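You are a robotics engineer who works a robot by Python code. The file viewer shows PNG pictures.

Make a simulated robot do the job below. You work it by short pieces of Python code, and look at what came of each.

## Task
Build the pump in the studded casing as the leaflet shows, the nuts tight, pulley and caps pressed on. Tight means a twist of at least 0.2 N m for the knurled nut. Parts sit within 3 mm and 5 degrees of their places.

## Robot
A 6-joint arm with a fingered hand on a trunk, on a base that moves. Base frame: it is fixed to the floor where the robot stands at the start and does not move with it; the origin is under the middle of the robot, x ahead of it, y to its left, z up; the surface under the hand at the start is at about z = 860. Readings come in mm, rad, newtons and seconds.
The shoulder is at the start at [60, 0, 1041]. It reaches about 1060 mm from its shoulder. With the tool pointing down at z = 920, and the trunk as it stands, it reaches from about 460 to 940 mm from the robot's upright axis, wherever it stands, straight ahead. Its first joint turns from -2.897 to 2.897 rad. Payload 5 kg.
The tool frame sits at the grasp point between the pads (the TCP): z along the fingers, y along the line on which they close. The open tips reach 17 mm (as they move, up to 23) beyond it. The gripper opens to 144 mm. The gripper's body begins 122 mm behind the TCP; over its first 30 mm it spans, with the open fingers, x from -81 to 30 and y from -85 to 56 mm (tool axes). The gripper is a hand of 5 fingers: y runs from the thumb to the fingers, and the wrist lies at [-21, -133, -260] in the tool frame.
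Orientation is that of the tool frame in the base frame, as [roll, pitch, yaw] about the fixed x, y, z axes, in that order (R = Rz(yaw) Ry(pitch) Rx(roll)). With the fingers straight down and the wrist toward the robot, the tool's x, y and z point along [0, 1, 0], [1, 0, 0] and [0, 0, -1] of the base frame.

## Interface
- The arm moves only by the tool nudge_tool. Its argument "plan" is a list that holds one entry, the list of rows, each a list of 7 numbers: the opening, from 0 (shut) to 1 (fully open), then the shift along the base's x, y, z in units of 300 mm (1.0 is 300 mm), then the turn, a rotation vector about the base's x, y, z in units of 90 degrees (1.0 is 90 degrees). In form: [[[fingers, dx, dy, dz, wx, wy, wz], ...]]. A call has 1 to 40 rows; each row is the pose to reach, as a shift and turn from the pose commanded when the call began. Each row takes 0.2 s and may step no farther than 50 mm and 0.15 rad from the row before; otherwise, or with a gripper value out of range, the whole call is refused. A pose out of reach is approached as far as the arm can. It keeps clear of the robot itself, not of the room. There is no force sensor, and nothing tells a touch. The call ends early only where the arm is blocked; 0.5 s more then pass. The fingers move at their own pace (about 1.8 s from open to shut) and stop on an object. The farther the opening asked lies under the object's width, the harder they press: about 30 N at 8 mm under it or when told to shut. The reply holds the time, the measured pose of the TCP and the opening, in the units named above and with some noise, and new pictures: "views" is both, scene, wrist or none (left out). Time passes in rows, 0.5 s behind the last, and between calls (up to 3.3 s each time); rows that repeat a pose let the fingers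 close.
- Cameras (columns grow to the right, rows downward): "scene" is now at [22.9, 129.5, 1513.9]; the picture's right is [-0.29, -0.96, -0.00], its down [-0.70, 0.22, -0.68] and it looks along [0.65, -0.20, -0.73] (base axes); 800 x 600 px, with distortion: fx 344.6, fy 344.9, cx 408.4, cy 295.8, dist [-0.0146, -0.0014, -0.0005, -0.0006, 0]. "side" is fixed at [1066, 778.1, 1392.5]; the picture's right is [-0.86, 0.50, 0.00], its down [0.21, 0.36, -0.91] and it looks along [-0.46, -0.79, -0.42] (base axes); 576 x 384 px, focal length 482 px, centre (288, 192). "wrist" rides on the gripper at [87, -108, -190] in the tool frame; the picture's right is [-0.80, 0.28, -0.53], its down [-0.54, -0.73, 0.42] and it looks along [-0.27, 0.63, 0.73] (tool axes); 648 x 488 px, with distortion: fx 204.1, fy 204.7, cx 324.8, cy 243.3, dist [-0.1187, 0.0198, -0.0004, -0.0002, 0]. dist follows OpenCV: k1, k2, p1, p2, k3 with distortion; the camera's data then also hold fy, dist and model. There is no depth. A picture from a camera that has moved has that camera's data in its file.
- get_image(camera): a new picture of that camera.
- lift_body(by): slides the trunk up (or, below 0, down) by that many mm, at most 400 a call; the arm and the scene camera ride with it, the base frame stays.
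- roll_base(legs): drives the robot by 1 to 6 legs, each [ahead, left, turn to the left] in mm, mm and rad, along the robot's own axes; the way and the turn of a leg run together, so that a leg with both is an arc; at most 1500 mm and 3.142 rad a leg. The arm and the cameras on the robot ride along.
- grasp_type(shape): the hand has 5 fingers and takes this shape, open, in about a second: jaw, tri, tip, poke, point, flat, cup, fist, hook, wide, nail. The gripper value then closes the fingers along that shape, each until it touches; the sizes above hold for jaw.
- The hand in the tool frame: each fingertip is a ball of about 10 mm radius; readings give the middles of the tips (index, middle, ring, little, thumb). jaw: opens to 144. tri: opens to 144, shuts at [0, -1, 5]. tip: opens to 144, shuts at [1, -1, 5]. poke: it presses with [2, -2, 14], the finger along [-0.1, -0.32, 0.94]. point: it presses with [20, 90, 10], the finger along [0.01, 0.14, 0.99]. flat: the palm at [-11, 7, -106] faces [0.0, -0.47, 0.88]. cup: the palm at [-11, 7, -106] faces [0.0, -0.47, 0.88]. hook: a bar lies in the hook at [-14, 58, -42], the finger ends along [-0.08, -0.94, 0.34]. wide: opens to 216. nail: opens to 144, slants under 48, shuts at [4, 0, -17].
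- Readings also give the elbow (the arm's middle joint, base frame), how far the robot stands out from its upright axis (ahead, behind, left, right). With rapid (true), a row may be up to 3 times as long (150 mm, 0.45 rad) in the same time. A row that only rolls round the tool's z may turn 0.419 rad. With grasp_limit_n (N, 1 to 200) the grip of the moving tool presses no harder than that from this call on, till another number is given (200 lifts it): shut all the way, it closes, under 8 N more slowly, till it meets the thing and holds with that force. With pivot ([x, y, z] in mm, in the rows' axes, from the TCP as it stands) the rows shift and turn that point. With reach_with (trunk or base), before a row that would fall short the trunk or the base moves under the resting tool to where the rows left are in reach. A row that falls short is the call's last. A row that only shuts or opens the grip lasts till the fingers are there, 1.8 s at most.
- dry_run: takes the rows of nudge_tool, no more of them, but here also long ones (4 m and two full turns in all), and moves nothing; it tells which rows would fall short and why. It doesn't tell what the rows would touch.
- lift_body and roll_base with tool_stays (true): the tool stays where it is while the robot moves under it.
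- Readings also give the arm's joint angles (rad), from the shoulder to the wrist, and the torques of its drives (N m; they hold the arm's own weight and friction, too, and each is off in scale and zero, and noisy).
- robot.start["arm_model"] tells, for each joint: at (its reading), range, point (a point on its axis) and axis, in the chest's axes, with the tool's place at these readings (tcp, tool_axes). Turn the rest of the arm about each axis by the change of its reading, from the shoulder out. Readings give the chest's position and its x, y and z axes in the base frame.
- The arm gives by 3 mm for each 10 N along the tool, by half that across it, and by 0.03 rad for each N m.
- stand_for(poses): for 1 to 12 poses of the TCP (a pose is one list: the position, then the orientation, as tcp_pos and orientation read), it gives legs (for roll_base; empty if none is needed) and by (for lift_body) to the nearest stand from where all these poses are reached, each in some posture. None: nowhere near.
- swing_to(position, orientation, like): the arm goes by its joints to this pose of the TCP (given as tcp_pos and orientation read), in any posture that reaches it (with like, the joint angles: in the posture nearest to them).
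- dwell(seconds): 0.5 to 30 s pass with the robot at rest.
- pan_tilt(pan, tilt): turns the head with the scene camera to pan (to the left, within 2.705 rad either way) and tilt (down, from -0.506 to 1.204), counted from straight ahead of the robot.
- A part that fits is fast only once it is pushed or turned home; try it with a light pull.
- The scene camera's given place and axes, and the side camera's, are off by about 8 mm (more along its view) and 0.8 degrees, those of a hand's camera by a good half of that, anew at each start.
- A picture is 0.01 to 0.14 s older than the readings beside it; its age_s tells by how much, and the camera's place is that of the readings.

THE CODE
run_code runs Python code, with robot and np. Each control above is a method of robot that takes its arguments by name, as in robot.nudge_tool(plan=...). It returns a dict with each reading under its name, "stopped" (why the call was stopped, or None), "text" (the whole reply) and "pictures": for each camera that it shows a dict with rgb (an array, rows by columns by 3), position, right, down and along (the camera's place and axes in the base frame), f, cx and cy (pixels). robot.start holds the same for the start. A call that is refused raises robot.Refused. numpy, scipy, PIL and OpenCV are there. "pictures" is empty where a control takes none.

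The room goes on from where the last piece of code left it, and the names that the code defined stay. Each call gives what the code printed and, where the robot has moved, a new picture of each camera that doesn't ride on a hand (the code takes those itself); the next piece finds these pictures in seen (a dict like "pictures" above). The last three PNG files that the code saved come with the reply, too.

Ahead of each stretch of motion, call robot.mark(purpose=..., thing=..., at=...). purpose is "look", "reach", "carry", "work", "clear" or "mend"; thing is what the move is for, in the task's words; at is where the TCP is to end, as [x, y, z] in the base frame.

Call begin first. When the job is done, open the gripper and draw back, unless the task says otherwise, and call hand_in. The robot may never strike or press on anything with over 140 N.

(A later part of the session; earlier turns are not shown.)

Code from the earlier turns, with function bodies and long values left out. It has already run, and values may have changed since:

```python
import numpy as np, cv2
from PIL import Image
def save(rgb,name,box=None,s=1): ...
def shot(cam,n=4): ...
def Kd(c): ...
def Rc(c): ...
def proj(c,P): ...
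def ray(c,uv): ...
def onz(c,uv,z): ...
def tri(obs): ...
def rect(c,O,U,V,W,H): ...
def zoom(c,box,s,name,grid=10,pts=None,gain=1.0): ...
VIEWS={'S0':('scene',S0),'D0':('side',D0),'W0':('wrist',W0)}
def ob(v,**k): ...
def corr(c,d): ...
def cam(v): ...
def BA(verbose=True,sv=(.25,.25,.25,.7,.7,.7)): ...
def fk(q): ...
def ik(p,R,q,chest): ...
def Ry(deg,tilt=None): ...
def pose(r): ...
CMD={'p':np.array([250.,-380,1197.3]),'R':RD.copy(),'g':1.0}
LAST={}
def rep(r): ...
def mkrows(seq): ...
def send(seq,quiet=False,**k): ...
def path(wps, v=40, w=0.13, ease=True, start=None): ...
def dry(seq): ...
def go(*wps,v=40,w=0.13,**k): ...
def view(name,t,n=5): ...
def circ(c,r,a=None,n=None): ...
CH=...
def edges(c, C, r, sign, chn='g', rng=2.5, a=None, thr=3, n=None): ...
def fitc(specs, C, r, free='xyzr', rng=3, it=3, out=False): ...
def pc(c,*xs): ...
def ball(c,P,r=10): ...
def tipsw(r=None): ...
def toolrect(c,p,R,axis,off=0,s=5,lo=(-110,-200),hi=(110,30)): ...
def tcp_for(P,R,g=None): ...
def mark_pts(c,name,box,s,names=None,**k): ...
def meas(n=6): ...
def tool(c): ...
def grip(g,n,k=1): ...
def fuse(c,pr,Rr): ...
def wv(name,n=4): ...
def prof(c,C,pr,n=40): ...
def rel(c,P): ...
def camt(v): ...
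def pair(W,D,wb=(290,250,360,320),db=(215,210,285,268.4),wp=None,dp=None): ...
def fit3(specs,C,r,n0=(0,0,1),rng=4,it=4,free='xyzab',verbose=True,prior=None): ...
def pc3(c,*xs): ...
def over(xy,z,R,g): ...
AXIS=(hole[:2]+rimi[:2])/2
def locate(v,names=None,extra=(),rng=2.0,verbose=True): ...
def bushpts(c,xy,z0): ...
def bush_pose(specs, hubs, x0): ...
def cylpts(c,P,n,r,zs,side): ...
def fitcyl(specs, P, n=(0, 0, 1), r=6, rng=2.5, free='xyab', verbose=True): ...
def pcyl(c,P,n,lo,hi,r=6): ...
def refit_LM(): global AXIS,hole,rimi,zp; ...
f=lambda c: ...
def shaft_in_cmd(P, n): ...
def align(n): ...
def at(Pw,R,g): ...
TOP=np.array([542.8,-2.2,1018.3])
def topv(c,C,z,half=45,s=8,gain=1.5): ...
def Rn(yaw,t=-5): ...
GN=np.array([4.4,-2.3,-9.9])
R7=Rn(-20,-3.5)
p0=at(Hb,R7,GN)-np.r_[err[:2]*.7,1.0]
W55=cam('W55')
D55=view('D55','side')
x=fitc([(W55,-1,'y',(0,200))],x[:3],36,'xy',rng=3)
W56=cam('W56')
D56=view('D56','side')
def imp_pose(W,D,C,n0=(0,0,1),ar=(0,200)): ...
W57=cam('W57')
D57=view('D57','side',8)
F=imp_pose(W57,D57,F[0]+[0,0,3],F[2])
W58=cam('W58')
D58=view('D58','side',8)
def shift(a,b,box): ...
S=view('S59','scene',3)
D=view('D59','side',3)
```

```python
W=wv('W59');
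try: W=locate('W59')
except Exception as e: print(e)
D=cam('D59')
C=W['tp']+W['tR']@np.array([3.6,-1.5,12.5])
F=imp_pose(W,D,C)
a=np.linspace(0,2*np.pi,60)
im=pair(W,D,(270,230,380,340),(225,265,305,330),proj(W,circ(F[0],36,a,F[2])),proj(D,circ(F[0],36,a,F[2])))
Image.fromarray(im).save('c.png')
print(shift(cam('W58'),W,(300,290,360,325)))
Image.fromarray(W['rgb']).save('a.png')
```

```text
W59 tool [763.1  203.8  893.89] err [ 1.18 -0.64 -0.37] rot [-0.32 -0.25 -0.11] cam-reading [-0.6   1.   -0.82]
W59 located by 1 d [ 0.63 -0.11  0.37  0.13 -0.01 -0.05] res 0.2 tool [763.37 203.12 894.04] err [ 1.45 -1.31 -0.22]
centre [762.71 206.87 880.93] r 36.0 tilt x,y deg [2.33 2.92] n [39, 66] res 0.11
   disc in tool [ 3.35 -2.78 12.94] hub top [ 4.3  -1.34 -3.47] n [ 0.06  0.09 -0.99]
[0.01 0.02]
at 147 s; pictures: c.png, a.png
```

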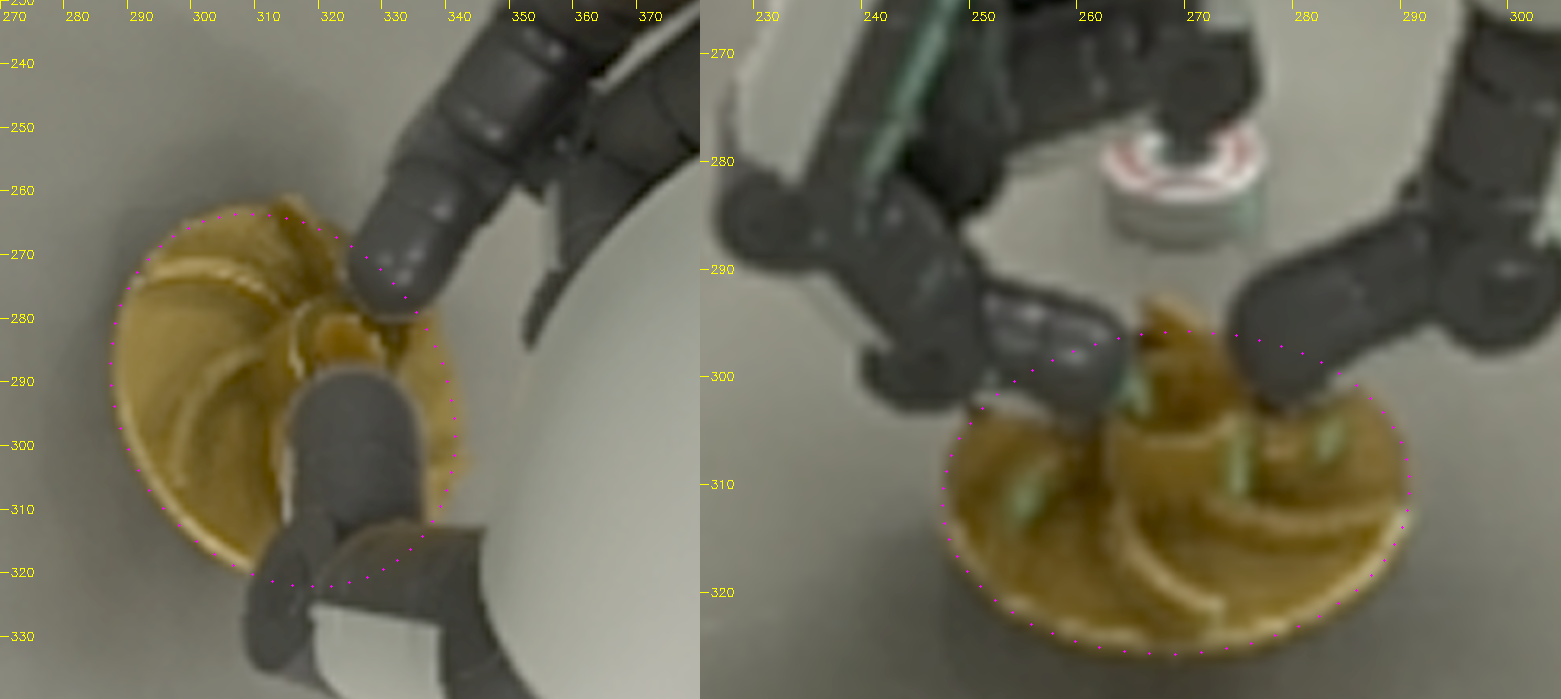

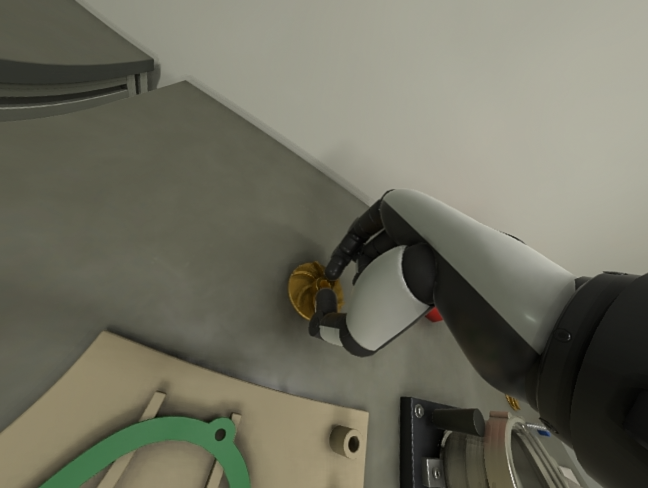

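```python
gI=rel(W,F[0]);nI=W['tR'].T@F[2]
R8=align(CMD['R']@nI)@CMD['R']
pT=at(TOP+[0,0,9],R8,gI);print(pT,R8@nI)
robot.mark(purpose='carry',thing='first impeller',at=[float(x) for x in pT])
seq=path([((750,190,935),None,0),((660,105,1035),R8,0),((585,35,1052),R8,0),(pT,R8,0)],v=24);print(len(seq))
send(seq,grasp_limit_n=24)
W=wv('W60');W=locate('W60',['wFL','wFR','nut1','bear']);D=view('D60','side')
print(shift(cam('W59'),W,(300,290,360,325)))
Image.fromarray(pair(W,D,(270,230,380,340),(255,130,335,196.7))).save('b.png');Image.fromarray(W['rgb']).save('a.png')
```

```text
[ 542.94   -6.61 1040.22] [-0. -0.  1.]
18
t 152.1 stop None tcp [ 544.4   -6.1 1039.6] err [ 1.46  0.51 -0.62] rot err(deg) [-0.18  0.01  0.03] gap 8.0
  tips [[3.6, 13.6, -14.7], [-11.8, -3.5, -83.5], [-35.8, -5.7, -92.4], [-52.4, -8.2, -100.0], [3.0, -19.6, -17.3]]
  q [-0.04, -0.319, 0.0, 2.236, -0.583, 0.646, 0.522] tau [-0.46, -12.07, 0.0, -18.48, -0.86, -2.37, 0.04] chest [0.2, -0.0, 1041.1]
W60 tool [ 543.92   -6.16 1039.71] err [ 0.98  0.45 -0.51] rot [-0.21  0.04  0.11] cam-reading [-0.96 -0.13  0.21]
W60 located by 4 d [ 0.32  0.02 -0.9   0.12  0.33 -0.07] res 0.2 tool [ 543.37   -6.04 1040.48] err [0.43 0.57 0.26]
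[-0.01 -1.14]
at 152 s; pictures: scene, side, b.png, a.png
```

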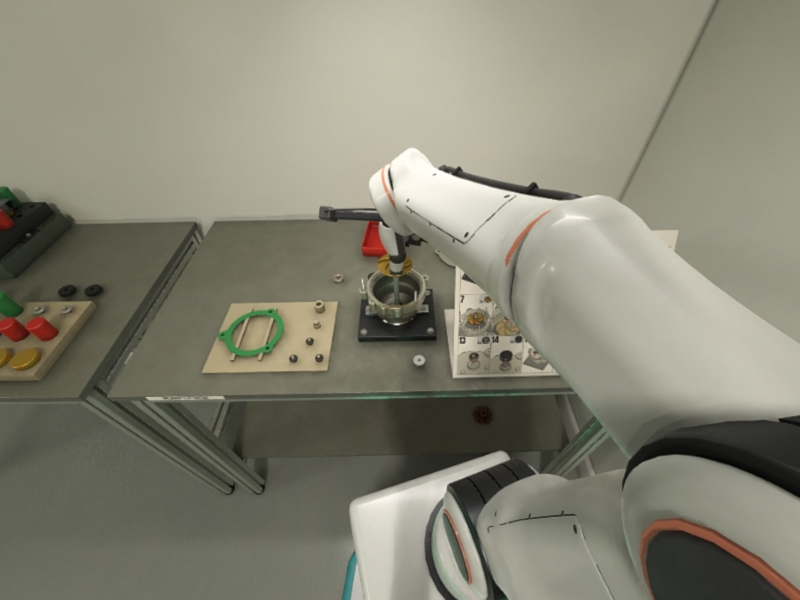

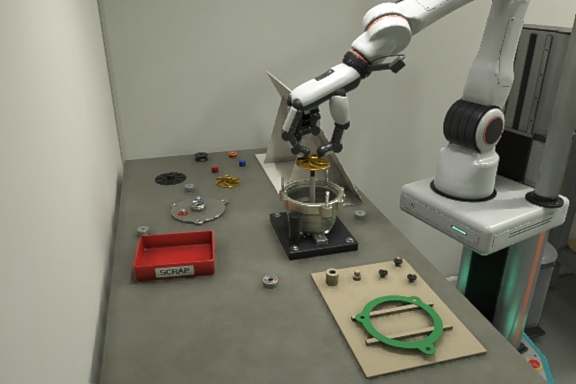

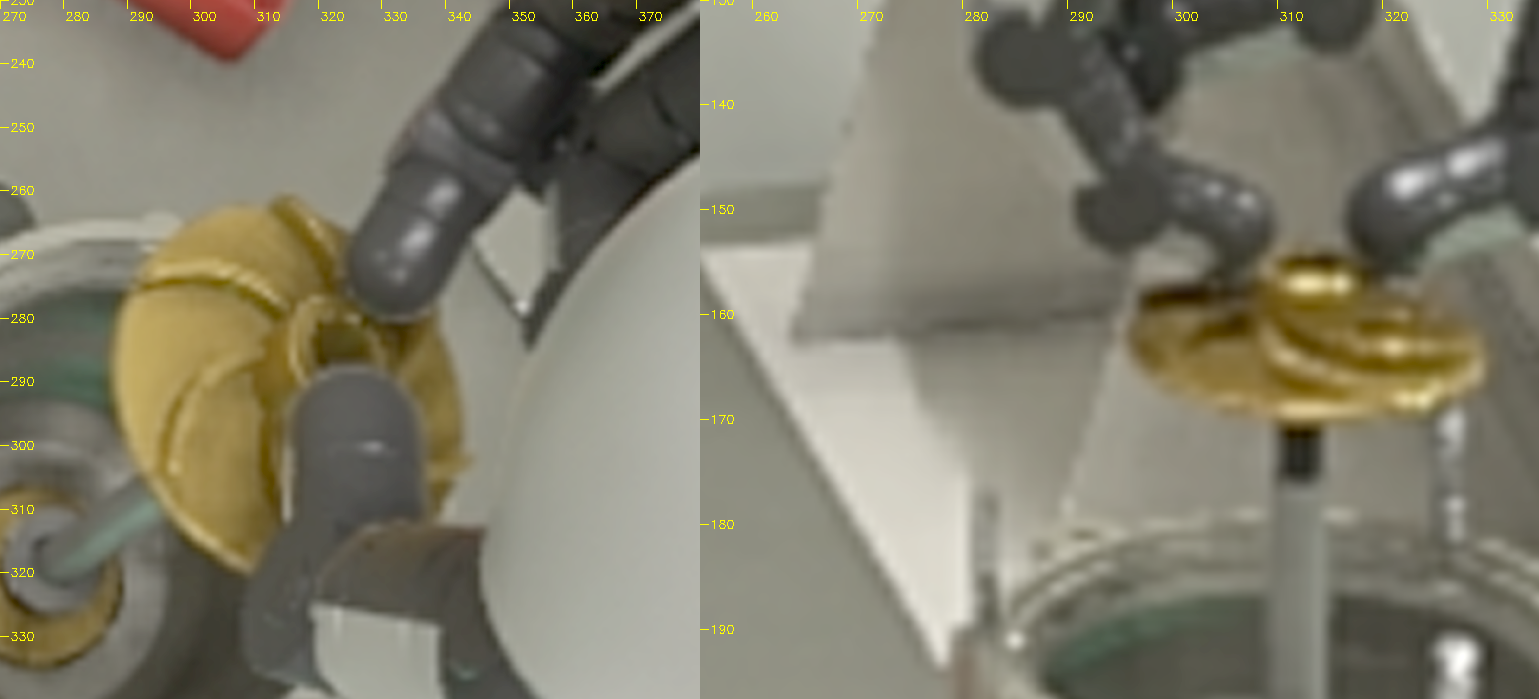

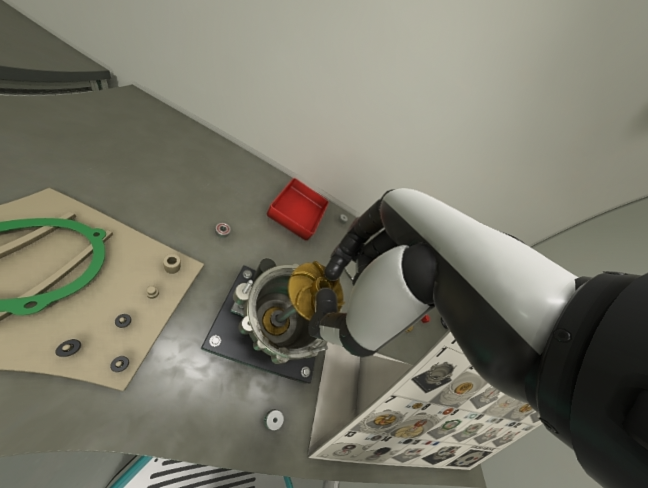

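```python
S=view('S60','scene',5)
C=W['tp']+W['tR']@gI
F=imp_pose(W,D,C)
F2=fit3([(W,-1,'y',(0,200),6),(D,-1,'y',(0,360),6),(S,-1,'y',(0,360),6)],C,36,rng=3)
cy=fitcyl([(D,975,1000),(S,930,990)],np.r_[TOP[:2],1000],free='xy')
a=np.linspace(0,2*np.pi,60)
sh=np.array([[TOP[0],TOP[1],z] for z in np.arange(900,1019,6)])
i1=zoom(S,(365,240,430,320),9,None,pts=np.vstack([proj(S,circ(F2[0],36,a,F2[2])),proj(S,sh)]),gain=1.3)
i2=zoom(D,(285,140,345,220),9,None,pts=np.vstack([proj(D,circ(F2[0],36,a,F2[2])),proj(D,sh)]),gain=1.3)
i3=zoom(W,(270,250,350,330),9,None,pts=np.vstack([proj(W,circ(F2[0],36,a,F2[2])),proj(W,sh),proj(W,circ(F2[0]+16.5*F2[2],10,a[::3],F2[2]))]),gain=1.3)
Image.fromarray(np.hstack([i1,i2,i3])).save('c.png')
```

```text
centre [ 542.94   -1.69 1028.78] r 36.0 tilt x,y deg [-1.06  0.58] n [40, 75] res 0.11
   disc in tool [ 3.31 -2.92 11.69] hub top [ 4.26 -1.81 -4.75] n [ 0.06  0.07 -1.  ]
centre [ 543.19   -1.54 1028.76] r 36.0 tilt x,y deg [-1.74  0.41] n [40, 77, 67] res 0.2
axis at 1000.0 [543.1   -1.83] tilt [0. 0.] r 6.0 [16, 15, 35, 29] res 0.1
at 152 s; pictures: c.png
```

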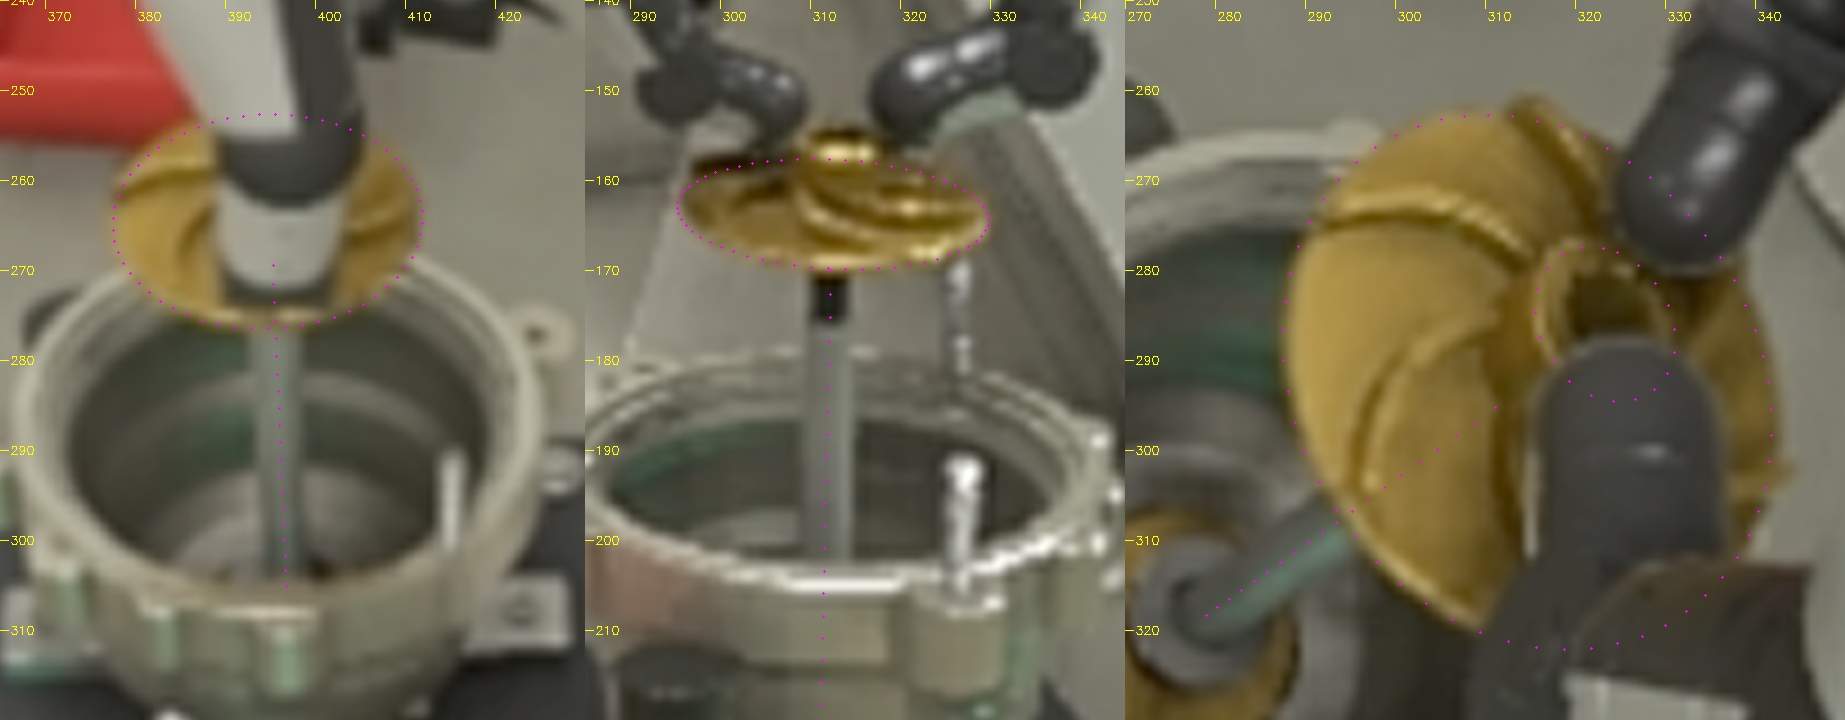

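```python
R9=align(np.array([np.tan(np.radians(-1.0)),np.tan(np.radians(0.4)),1]))@CMD['R']
p0=CMD['p']+CMD['R']@gI-R9@gI+np.array([-0.1,-0.3,0])
robot.mark(purpose='carry',thing='first impeller',at=[float(p0[0]),float(p0[1]),979.])
go((p0+[0,0,-8],R9,0),(p0+[0,0,-32],R9,0),v=6,grasp_limit_n=24)
W=wv('W61');W=locate('W61',['wFL','wFR','nut1','bear']);D=view('D61','side')
F=imp_pose(W,D,W['tp']+W['tR']@gI)
Image.fromarray(pair(W,D,(270,230,380,340),(275,140,355,206.7))).save('b.png')
```

```text
t 154.2 stop None tcp [ 543.4   -7.1 1008.9] err [ 0.34 -0.1   0.72] rot err(deg) [-0.18 -0.22  0.08] gap 7.3
  tips [[9.2, 13.7, -14.4], [-11.8, -3.5, -83.5], [-34.7, -5.4, -93.3], [-52.4, -8.2, -100.0], [3.5, -20.1, -17.1]]
  q [-0.035, -0.283, 0.0, 2.279, -0.592, 0.571, 0.583] tau [-0.71, -12.39, -0.05, -18.73, -0.75, -2.21, 0.07] chest [0.3, -0.0, 1041.2]
W61 tool [ 543.84   -6.7  1008.45] err [0.78 0.31 0.27] rot [-0.18 -0.19  0.12] cam-reading [ 0.88  0.81 -0.9 ]
W61 located by 4 d [-0.51 -0.56 -0.88  0.15  0.09  0.19] res 0.11 tool [ 543.84   -5.73 1009.09] err [0.78 1.28 0.91]
centre [543.67   0.81 998.31] r 36.0 tilt x,y deg [0.18 3.19] n [41, 78] res 0.22
   disc in tool [ 5.47 -3.19 10.91] hub top [ 7.28 -2.25 -5.46] n [ 0.11  0.06 -0.99]
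at 154 s; pictures: scene, side, b.png
```

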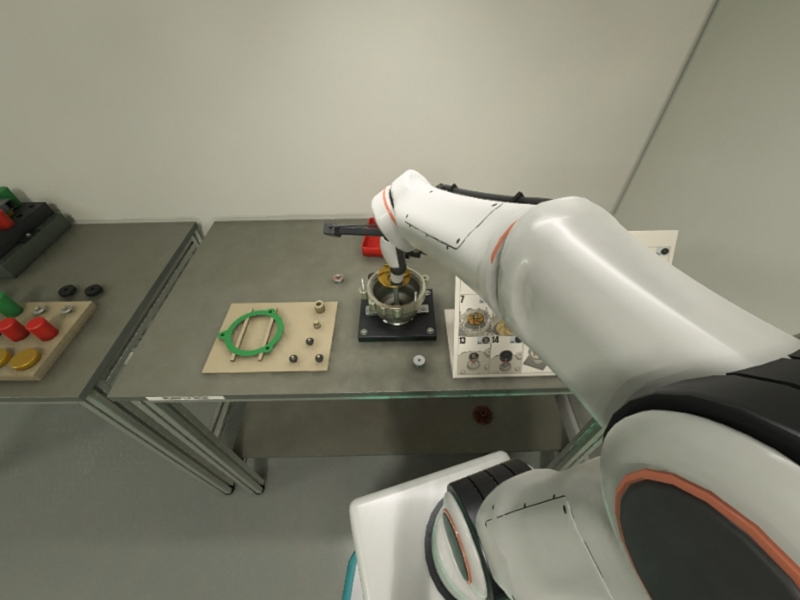

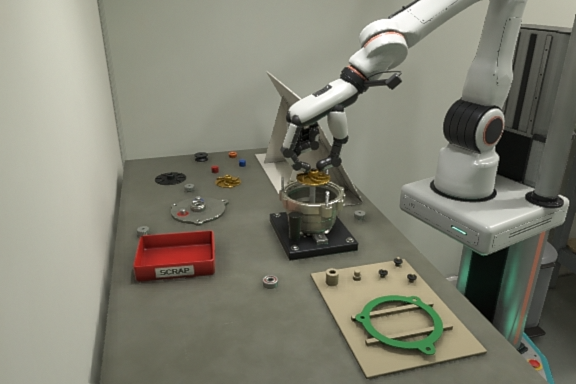

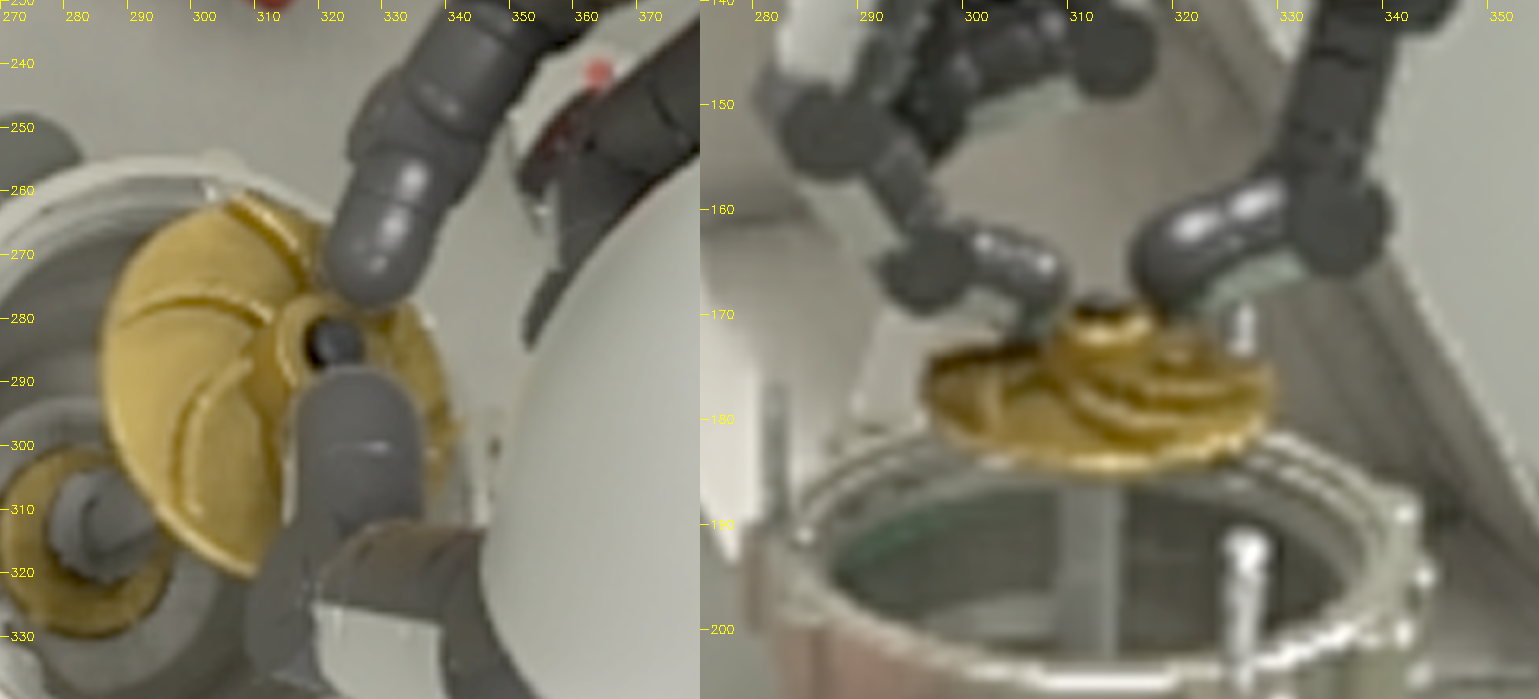

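```python
p1=CMD['p']+np.array([-0.8,-2.2,0]);p1[2]=980
go((CMD['p']+[-0.8,-2.2,-5],None,0),(p1,None,0),v=8,grasp_limit_n=24)
W=wv('W62');D=view('D62','side');i1=pair(W,D,(270,230,380,340),(275,150,355,216.7))
robot.mark(purpose='clear',thing='first impeller',at=[float(p1[0]),float(p1[1]),1050.])
send([(p1,CMD['R'],0.2)]*1+[(p1+[0,0,2],CMD['R'],0.22)])
W=wv('W63');D=view('D63','side');i2=pair(W,D,(250,240,360,350),(275,150,355,216.7))
Image.fromarray(i1).save('a.png');Image.fromarray(i2).save('c.png')
```

```text
t 155.7 stop None tcp [542.8  -9.4 981. ] err [ 0.54 -0.2   1.  ] rot err(deg) [-0.18 -0.22 -0.04] gap 6.8
  tips [[3.6, 13.3, -13.9], [-11.8, -3.5, -83.5], [-34.7, -5.4, -93.3], [-52.4, -8.2, -100.0], [5.7, -20.0, -16.0]]
  q [-0.024, -0.253, 0.0, 2.325, -0.63, 0.487, 0.665] tau [-0.43, -13.08, 0.07, -17.63, -0.69, -2.05, 0.06] chest [0.3, -0.0, 1041.1]
W62 tool [542.79  -9.22 981.06] err [ 0.52 -0.02  1.06] rot [-0.14 -0.19 -0.01] cam-reading [-0.03  0.36  0.12]
t 157.5 stop None tcp [543.2  -9.4 982.8] err [ 0.94 -0.2   0.8 ] rot err(deg) [-0.18 -0.22  0.08] gap 30.4
  tips [[2.5, 26.0, -15.1], [-11.8, -5.7, -68.0], [-35.0, -10.4, -79.1], [-51.7, -12.2, -87.8], [3.5, -26.4, -17.2]]
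  q [-0.026, -0.255, 0.0, 2.325, -0.63, 0.489, 0.665] tau [-0.46, -12.48, 0.28, -17.34, -0.56, -1.89, 0.0] chest [0.2, -0.0, 1041.2]
W63 tool [542.24  -9.63 982.33] err [-0.03 -0.43  0.33] rot [-0.2  -0.18  0.1 ] cam-reading [-1.93 -0.46 -0.95]
at 158 s; pictures: scene, side, a.png, c.png
```

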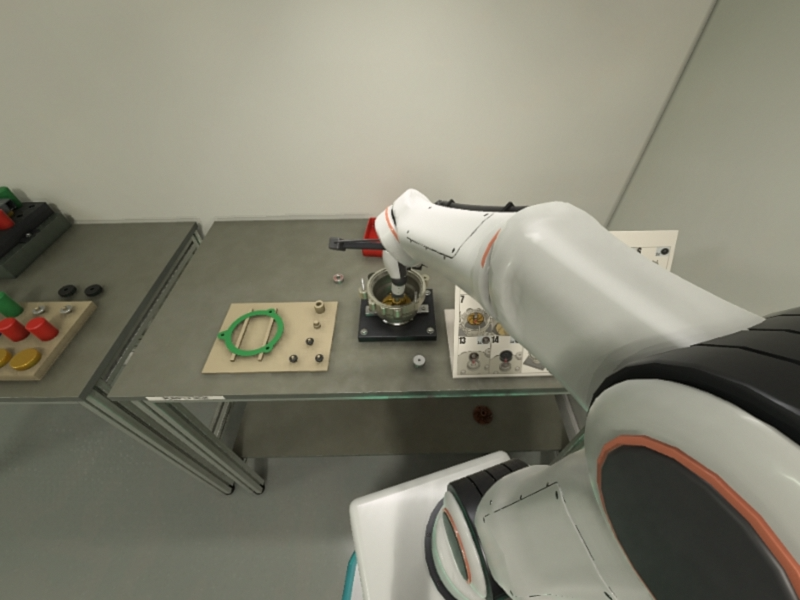

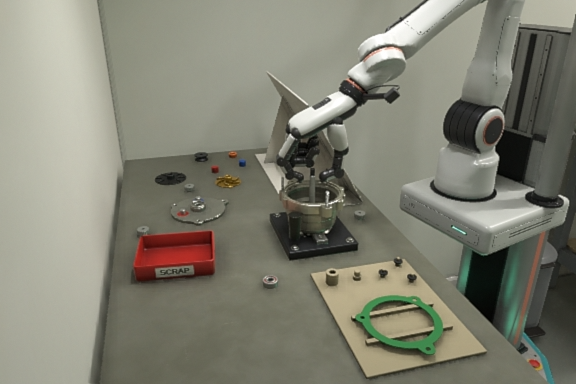

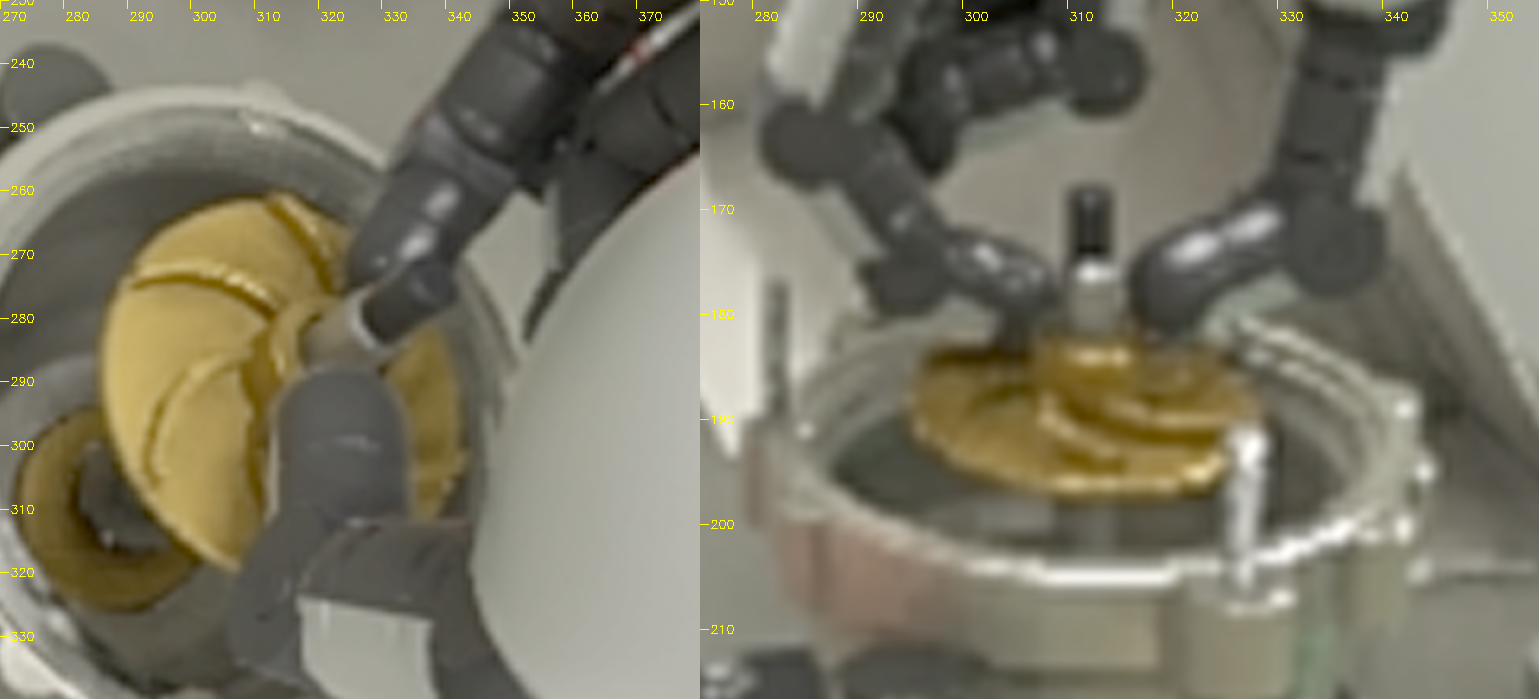

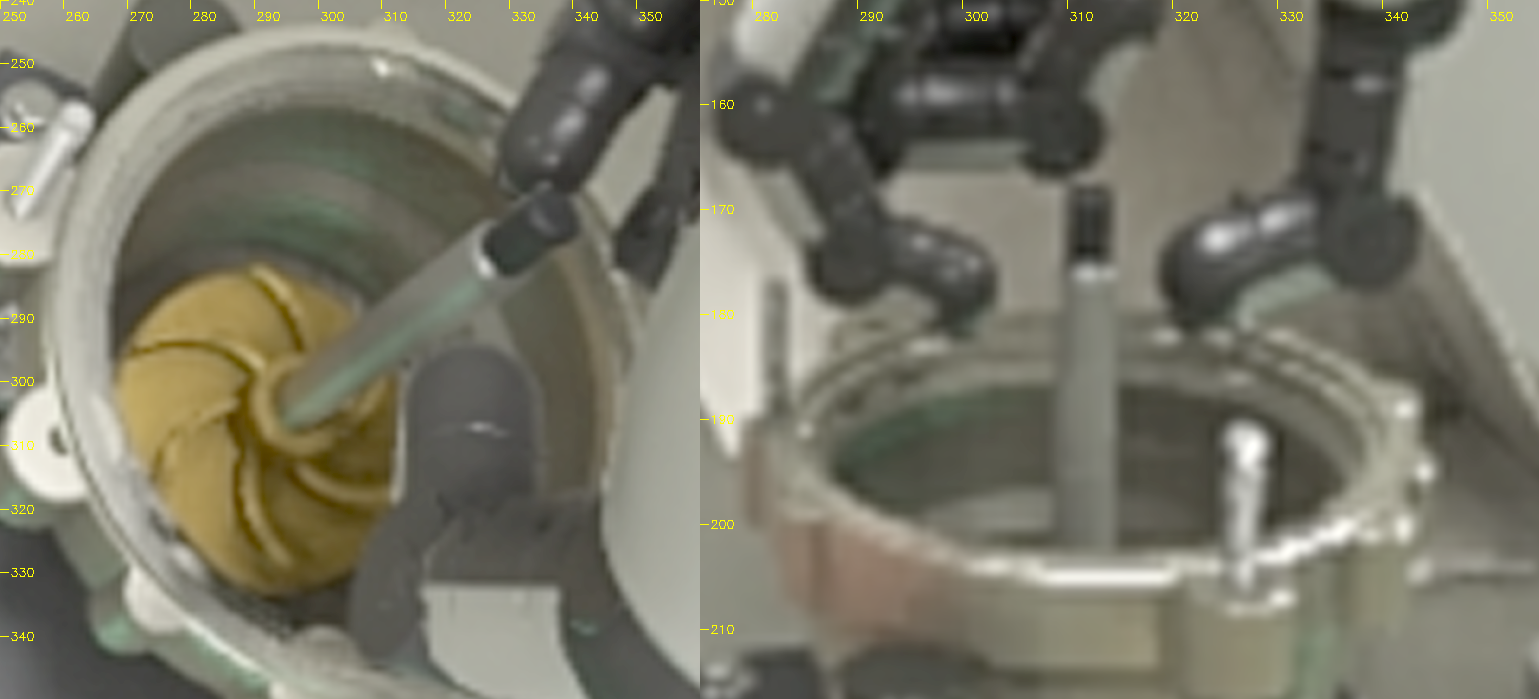

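```python
W=locate('W63',['wFL','wFR','nut1','bear'])
x=fitc([(W,-1,'y',(0,360))],np.r_[AXIS,899.],36,free='z',rng=3)
x=fitc([(W,-1,'y',(0,360))],np.r_[AXIS,899.],36,free='xyz',rng=3)
F=fit3([(W,-1,'y',(0,360),8)],np.r_[AXIS,x[2]],36,rng=2,free='zab')
a=np.linspace(0,2*np.pi,60)
i1=zoom(W,(250,260,340,350),8,None,pts=np.vstack([proj(W,circ(F[0],36,a,F[2])),proj(W,circ(np.r_[AXIS,914.5],10,a[::3]))]),gain=1.3)
D=view('D63b','side',12)
i2=zoom(D,(140,140,260,230),8,None,gain=1.4)
Image.fromarray(np.hstack([i1,i2])).save('b.png')
print(robot.start['arm_model'])
print({k:(v[0],) for k,v in list(VIEWS.items())[:12]})
```

```text
W63 located by 4 d [-1.22 -0.95 -0.01  0.15  0.13  0.48] res 0.1 tool [543.08  -8.34 982.2 ] err [0.82 0.86 0.2 ]
circle [542.72  -1.69 902.68  36.  ] n [52] res 0.2
circle [544.28  -2.83 899.37  36.  ] n [61] res 0.19
centre [542.72  -1.69 899.43] r 36.0 tilt x,y deg [-7.79 -4.7 ] n [61] res 0.3
{'at': [1.42977, -0.11589, 0.0, 1.63276, 0.05166, 1.85267, -2.01271], 'range': [[-2.86234, 2.86234], [-1.46608, 2.05949], [0.0, 0.0], [0.03491, 2.56563], [-2.86234, 2.86234], [-2.86234, 2.86234], [-3.00197, 3.00197]], 'point': [[60.1, 0.4, -171.4], [60.1, 0.5, 0.2], [58.4, 12.7, 105.6], [59.9, 2.7, 356.1], [78.0, -125.0, 402.3], [117.2, -400.8, 417.5], [159.3, -400.9, 361.6]], 'axis': [[-0.0001, -0.0005, -1.0], [0.9901, 0.1405, -0.0002], [0.0, 0.0, 0.0], [0.9901, 0.1405, -0.0002], [0.1403, -0.9886, 0.0544], [0.926, -0.3706, 0.0717], [0.6017, -0.0006, -0.7987]], 'slides': [False, False, False, False, False, False, False], 'tcp': [250.5, -379.7, 157.3], 'tool_axes': [[0.0003, 1.0, -0.0005], [1.0, -0.0003, -0.0001], [-0.0001, -0.0005, -1.0]]}
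{'S0': ('scene',), 'D0': ('side',), 'W0': ('wrist',), 'W1': ('wrist',), 'S1': ('scene',), 'D1': ('side',), 'W2': ('wrist',), 'S2': ('scene',), 'D2': ('side',), 'W3': ('wrist',), 'D3': ('side',), 'S3': ('scene',)}
at 158 s; pictures: b.png
```

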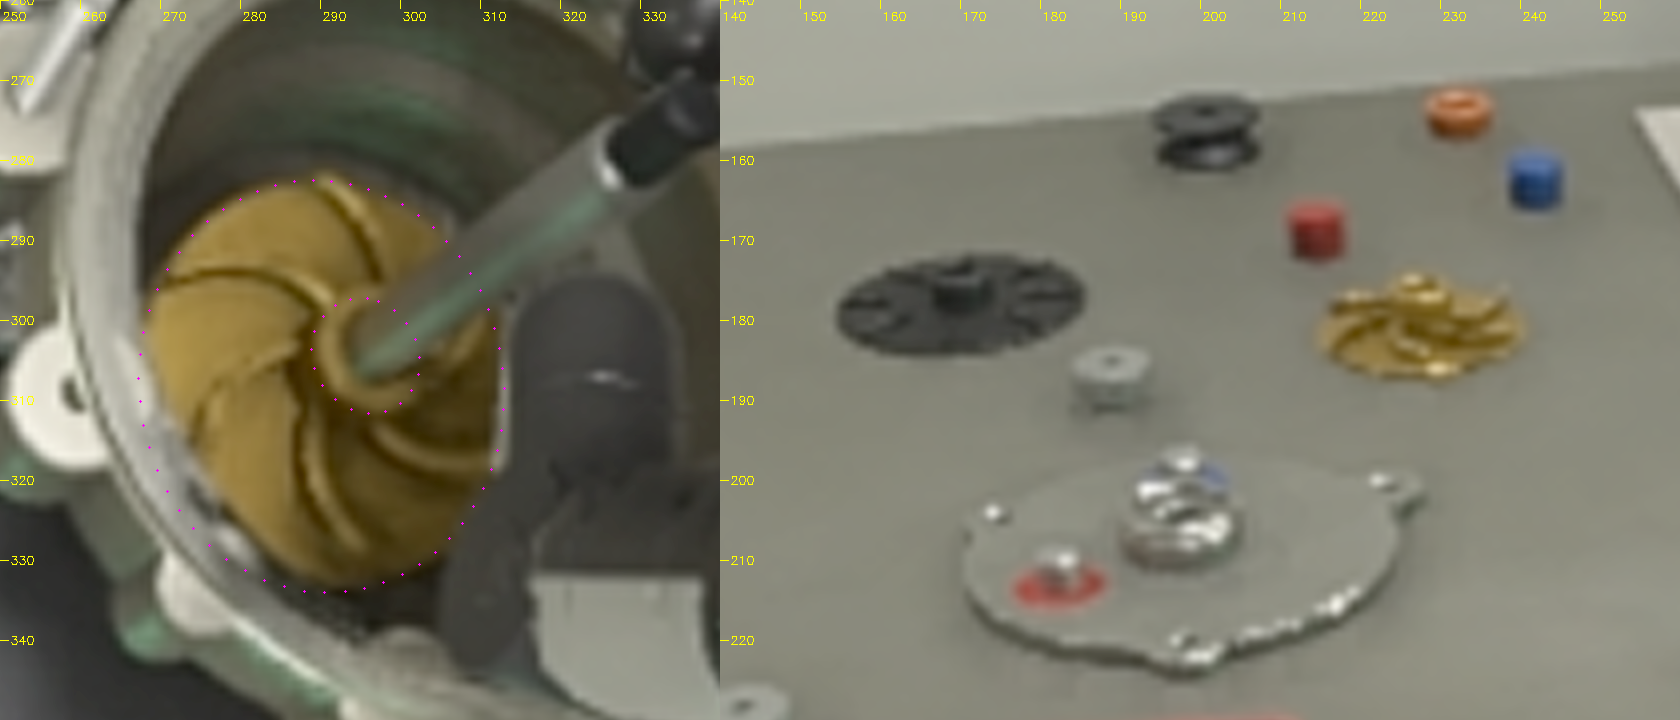

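```python
def uv2(u,v,z): return np.array([0.961*u+0.276*v,-0.276*u+0.961*v,z])
LEAF=np.array([uv2(503+(uf-503)*t,v,1124+(862-1124)*t) for uf in (385,552) for t in np.linspace(0,1,14) for v in np.linspace(34,-388,30)])
def segd(P,a,b):
    d=b-a;t=np.clip((P-a)@d/max(d@d,1e-9),0,1);return np.linalg.norm(P-a-t[:,None]*d,axis=1).min()
def clear(p,R,q,chest,P=None):
    P=LEAF if P is None else P
    _,_,pts=fk(q);pts=pts+chest;T=lambda x:p+R@np.array(x,float)
    caps={'fore':(pts[3],pts[5],62),'wrist':(pts[5],pts[6],55),'fl':(pts[6],T([-21,-70,-180]),48),'hand':(T([-21,-60,-170]),T([-24,30,-95]),55),'cam':(T([87,-108,-190]),T([100,-135,-220]),28),'thumb':(T([0,-55,-120]),T([0,-70,-20]),22)}
    d={k:segd(P,a,b)-r for k,(a,b,r) in caps.items()};k=min(d,key=d.get);return round(d[k]),k
def solve(p,R,chest,q0=None):
    q,e=ik(p,R,q0 if q0 is not None else LAST['joint angles'],chest);return q,e
def track(seq,chest=None,q=None,verbose=True):
    chest=np.array(LAST['chest position']) if chest is None else np.array(chest,float);q=np.array(LAST['joint angles']) if q is None else q
    worst=(1e9,);mx=0
    for i,(p,R,g) in enumerate(seq):
        qn,e=ik(p,R,q,chest);st=np.abs(qn-q).max();mx=max(mx,st);q=qn;c=clear(p,R,q,chest)
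        if c[0]<worst[0]: worst=c+(i,)
        if verbose>1 or e>1: print(i,p,'q',q.round(2),'e',round(e,1),'step',round(st,2),c)
    if verbose: print('rows',len(seq),'worst clearance',worst,'max joint step',round(mx,2),'q end',q.round(2))
    return q
print(fk(LAST['joint angles'])[2]+np.array(LAST['chest position']))
ch=np.array(LAST['chest position'])
tg={'diff':(714,-464),'imp2':(580,-367),'seal':(483,-545),'cover':(714,-250),'pulley':(576,-574),'red':(581,-460),'blue':(490,-466),'nut2':(862,-194),'nut3':(695,-364)}
for n,xy in tg.items():
  for dz in (0,100):
    out=[]
    for yaw in (-20,-45,-60,-75,-90,-105,-120):
        R=Rn(yaw,-3.5);p=np.r_[xy,867.]
        q=np.array([0.5,0.5,0,1.2,-0.0,0.8,0.]);q0=np.array(LAST['joint angles'])
        seq=path([((650,-60,1150),Rn(-20),0),((xy[0],xy[1],1100),R,0),(p,R,0)],v=45,w=.14)
        q=q0
        for pp,RR,g in seq: q,e=ik(pp,RR,q,ch+[0,0,dz])
        out.append(f"{yaw}:{clear(p,R,q,ch+[0,0,dz])} J4={q[3]:.2f} J6={q[5]:.2f} e={e:.0f}")
    print(n,dz,' | '.join(out))
```

```text
[[  60.3     0.4   869.8 ]
 [  60.3     0.47 1041.4 ]
 [  33.56   -0.16 1144.09]
 [   8.99   -0.63 1393.59]
 [ 142.94    2.79 1365.06]
 [ 387.78    9.14 1231.46]
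 [ 432.19   -3.62 1178.9 ]]
diff 0 -20:(-6, 'fore') J4=1.22 J6=0.58 e=0 | -45:(1, 'fore') J4=1.30 J6=0.47 e=0 | -60:(4, 'fore') J4=1.26 J6=0.64 e=0 | -75:(4, 'fore') J4=1.16 J6=0.89 e=0 | -90:(-60, 'fore') J4=-0.57 J6=1.92 e=0 | -105:(-57, 'fore') J4=-0.28 J6=2.00 e=0 | -120:(-58, 'fore') J4=0.21 J6=1.95 e=9
diff 100 -20:(18, 'fore') J4=1.25 J6=0.42 e=0 | -45:(26, 'fore') J4=1.32 J6=0.29 e=0 | -60:(32, 'fore') J4=1.29 J6=0.50 e=0 | -75:(36, 'fore') J4=1.18 J6=0.76 e=0 | -90:(33, 'fore') J4=1.01 J6=1.06 e=0 | -105:(-57, 'fore') J4=-0.32 J6=1.87 e=0 | -120:(-57, 'fore') J4=0.21 J6=1.82 e=7
imp2 0 -20:(-60, 'fore') J4=1.91 J6=0.36 e=0 | -45:(-55, 'fore') J4=1.96 J6=0.21 e=0 | -60:(-46, 'fore') J4=1.93 J6=0.45 e=0 | -75:(-32, 'fore') J4=1.86 J6=0.71 e=0 | -90:(-15, 'fore') J4=1.76 J6=0.97 e=0 | -105:(-2, 'fore') J4=1.62 J6=1.23 e=0 | -120:(8, 'fore') J4=1.45 J6=1.49 e=0
imp2 100 -20:(-60, 'fore') J4=1.93 J6=0.29 e=0 | -45:(-53, 'fore') J4=1.98 J6=0.15 e=0 | -60:(-40, 'fore') J4=1.95 J6=0.38 e=0 | -75:(-22, 'fore') J4=1.88 J6=0.61 e=0 | -90:(-1, 'fore') J4=1.78 J6=0.85 e=0 | -105:(18, 'fore') J4=1.64 J6=1.09 e=0 | -120:(33, 'fore') J4=1.47 J6=1.33 e=0
seal 0 -20:(-38, 'wrist') J4=1.60 J6=0.69 e=0 | -45:(-53, 'wrist') J4=1.75 J6=0.29 e=0 | -60:(-50, 'fore') J4=1.77 J6=0.26 e=0 | -75:(-54, 'fore') J4=1.75 J6=0.46 e=0 | -90:(-38, 'fore') J4=1.68 J6=0.71 e=0 | -105:(-22, 'fore') J4=1.57 J6=0.98 e=0 | -120:(-9, 'fore') J4=1.42 J6=1.25 e=0
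seal 100 -20:(-38, 'wrist') J4=1.62 J6=0.58 e=0 | -45:(-53, 'wrist') J4=1.77 J6=0.15 e=0 | -60:(-50, 'fore') J4=1.79 J6=0.10 e=0 | -75:(-53, 'fore') J4=1.77 J6=0.35 e=0 | -90:(-30, 'fore') J4=1.70 J6=0.61 e=0 | -105:(-8, 'fore') J4=1.59 J6=0.86 e=0 | -120:(1, 'hand') J4=1.44 J6=1.12 e=0
cover 0 -20:(-12, 'fore') J4=1.73 J6=0.25 e=0 | -45:(-8, 'fore') J4=1.71 J6=0.49 e=0 | -60:(-2, 'fore') J4=1.63 J6=0.74 e=0 | -75:(10, 'fore') J4=1.52 J6=1.01 e=0 | -90:(20, 'fore') J4=1.36 J6=1.29 e=0 | -105:(19, 'fore') J4=1.15 J6=1.58 e=0 | -120:(4, 'fore') J4=0.90 J6=1.90 e=0
cover 100 -20:(4, 'fore') J4=1.75 J6=0.06 e=0 | -45:(9, 'fore') J4=1.73 J6=0.38 e=0 | -60:(18, 'fore') J4=1.65 J6=0.63 e=0 | -75:(33, 'fore') J4=1.54 J6=0.89 e=0 | -90:(46, 'fore') J4=1.38 J6=1.16 e=0 | -105:(50, 'fore') J4=1.18 J6=1.43 e=0 | -120:(39, 'fore') J4=0.93 J6=1.73 e=0
pulley 0 -20:(-40, 'fore') J4=1.28 J6=0.72 e=0 | -45:(-33, 'fore') J4=1.43 J6=0.39 e=0 | -60:(-24, 'fore') J4=1.44 J6=0.42 e=0 | -75:(-15, 'fore') J4=1.40 J6=0.62 e=0 | -90:(-7, 'fore') J4=1.30 J6=0.88 e=0 | -105:(-5, 'fore') J4=1.14 J6=1.17 e=0 | -120:(-16, 'fore') J4=0.90 J6=1.49 e=0
pulley 100 -20:(-30, 'fore') J4=1.30 J6=0.59 e=0 | -45:(-22, 'fore') J4=1.45 J6=0.21 e=0 | -60:(-11, 'fore') J4=1.46 J6=0.26 e=0 | -75:(3, 'fore') J4=1.42 J6=0.49 e=0 | -90:(16, 'fore') J4=1.32 J6=0.76 e=0 | -105:(23, 'fore') J4=1.16 J6=1.04 e=0 | -120:(18, 'fore') J4=0.93 J6=1.35 e=0
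red 0 -20:(-47, 'fore') J4=1.66 J6=0.51 e=0 | -45:(-42, 'fore') J4=1.75 J6=0.24 e=0 | -60:(-32, 'fore') J4=1.74 J6=0.39 e=0 | -75:(-20, 'fore') J4=1.69 J6=0.64 e=0 | -90:(-7, 'fore') J4=1.58 J6=0.91 e=0 | -105:(3, 'fore') J4=1.44 J6=1.18 e=0 | -120:(6, 'fore') J4=1.26 J6=1.46 e=0
red 100 -20:(-42, 'fore') J4=1.68 J6=0.40 e=0 | -45:(-35, 'fore') J4=1.77 J6=0.03 e=0 | -60:(-23, 'fore') J4=1.76 J6=0.28 e=0 | -75:(-6, 'fore') J4=1.71 J6=0.54 e=0 | -90:(11, 'fore') J4=1.60 J6=0.79 e=0 | -105:(27, 'fore') J4=1.46 J6=1.05 e=0 | -120:(35, 'fore') J4=1.28 J6=1.32 e=0
blue 0 -20:(-49, 'wrist') J4=1.85 J6=0.56 e=0 | -45:(-53, 'wrist') J4=1.96 J6=0.18 e=0 | -60:(-51, 'wrist') J4=1.97 J6=0.25 e=0 | -75:(-57, 'fore') J4=1.93 J6=0.50 e=0 | -90:(-45, 'fore') J4=1.85 J6=0.76 e=0 | -105:(-26, 'fore') J4=1.74 J6=1.02 e=0 | -120:(-18, 'hand') J4=1.60 J6=1.28 e=0
blue 100 -20:(-49, 'wrist') J4=1.87 J6=0.47 e=0 | -45:(-53, 'wrist') J4=1.98 J6=0.11 e=0 | -60:(-51, 'wrist') J4=1.99 J6=0.20 e=0 | -75:(-57, 'fore') J4=1.95 J6=0.42 e=0 | -90:(-40, 'fore') J4=1.87 J6=0.66 e=0 | -105:(-15, 'fore') J4=1.76 J6=0.90 e=0 | -120:(-18, 'hand') J4=1.62 J6=1.14 e=0
nut2 0 -20:(8, 'fore') J4=1.18 J6=0.51 e=0 | -45:(16, 'fore') J4=1.10 J6=0.79 e=0 | -60:(-16, 'fore') J4=-0.53 J6=1.78 e=0 | -75:(1, 'fore') J4=-0.25 J6=1.85 e=0 | -90:(15, 'fore') J4=0.21 J6=1.81 e=10 | -105:(17, 'fore') J4=0.21 J6=1.92 e=32 | -120:(15, 'fore') J4=0.21 J6=2.02 e=54
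nut2 100 -20:(42, 'fore') J4=1.20 J6=0.33 e=0 | -45:(48, 'fore') J4=1.12 J6=0.66 e=0 | -60:(52, 'fore') J4=0.97 J6=0.94 e=0 | -75:(5, 'fore') J4=-0.29 J6=1.72 e=0 | -90:(19, 'fore') J4=0.21 J6=1.68 e=8 | -105:(20, 'fore') J4=0.21 J6=1.79 e=30 | -120:(18, 'fore') J4=0.21 J6=1.89 e=52
nut3 0 -20:(-10, 'fore') J4=1.58 J6=0.38 e=0 | -45:(-5, 'fore') J4=1.61 J6=0.39 e=0 | -60:(1, 'fore') J4=1.56 J6=0.62 e=0 | -75:(7, 'fore') J4=1.46 J6=0.89 e=0 | -90:(10, 'fore') J4=1.31 J6=1.17 e=0 | -105:(5, 'fore') J4=1.11 J6=1.46 e=0 | -120:(-15, 'fore') J4=0.84 J6=1.80 e=0
nut3 100 -20:(8, 'fore') J4=1.60 J6=0.23 e=0 | -45:(14, 'fore') J4=1.63 J6=0.25 e=0 | -60:(23, 'fore') J4=1.58 J6=0.50 e=0 | -75:(33, 'fore') J4=1.48 J6=0.77 e=0 | -90:(40, 'fore') J4=1.33 J6=1.04 e=0 | -105:(41, 'fore') J4=1.13 J6=1.33 e=0 | -120:(26, 'fore') J4=0.87 J6=1.64 e=0
at 158 s; pictures: none, as the robot has not moved
```

```python
D=cam('D63b');S=view('S63','scene',4)
q=np.array(LAST['joint angles']);pts=fk(q)[2]+ch
line=np.vstack([np.linspace(pts[i],pts[i+1],12) for i in (3,4,5)]+[np.linspace(pts[6],CMD['p']+CMD['R']@np.array([-21,-133,-260.]),6)])
print(pts, CMD['p']+CMD['R']@np.array([-21,-133,-260.]))
zoom(D,(240,0,520,220),5,'a.png',grid=20,pts=np.vstack([proj(D,line),proj(D,LEAF[::7])]),gain=1.2)
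zoom(S,(300,150,700,400),3.5,'c.png',grid=20,pts=np.vstack([proj(S,line)]),gain=1.0)
for p in pts[3:]: print(p,'mm/px side',((p-D['position'])@D['along'])/482,'scene',((p-S['position'])@S['along'])/344.6)
```

```text
[[  60.3     0.4   869.8 ]
 [  60.3     0.47 1041.4 ]
 [  33.56   -0.16 1144.09]
 [   8.99   -0.63 1393.59]
 [ 142.94    2.79 1365.06]
 [ 387.78    9.14 1231.46]
 [ 432.19   -3.62 1178.9 ]] [ 388.57    8.87 1230.56]
[   8.99   -0.63 1393.59] mm/px side 2.2832286834910307 scene 0.3057084258639855
[ 142.94    2.79 1365.06] mm/px side 2.1729859126384845 scene 0.6183139932208562
[ 387.78    9.14 1231.46] mm/px side 2.041604405653897 scene 1.3623938551127142
[ 432.19   -3.62 1178.9 ] mm/px side 2.0647446754432477 scene 1.5653731740238486
at 158 s; pictures: a.png, c.png
```

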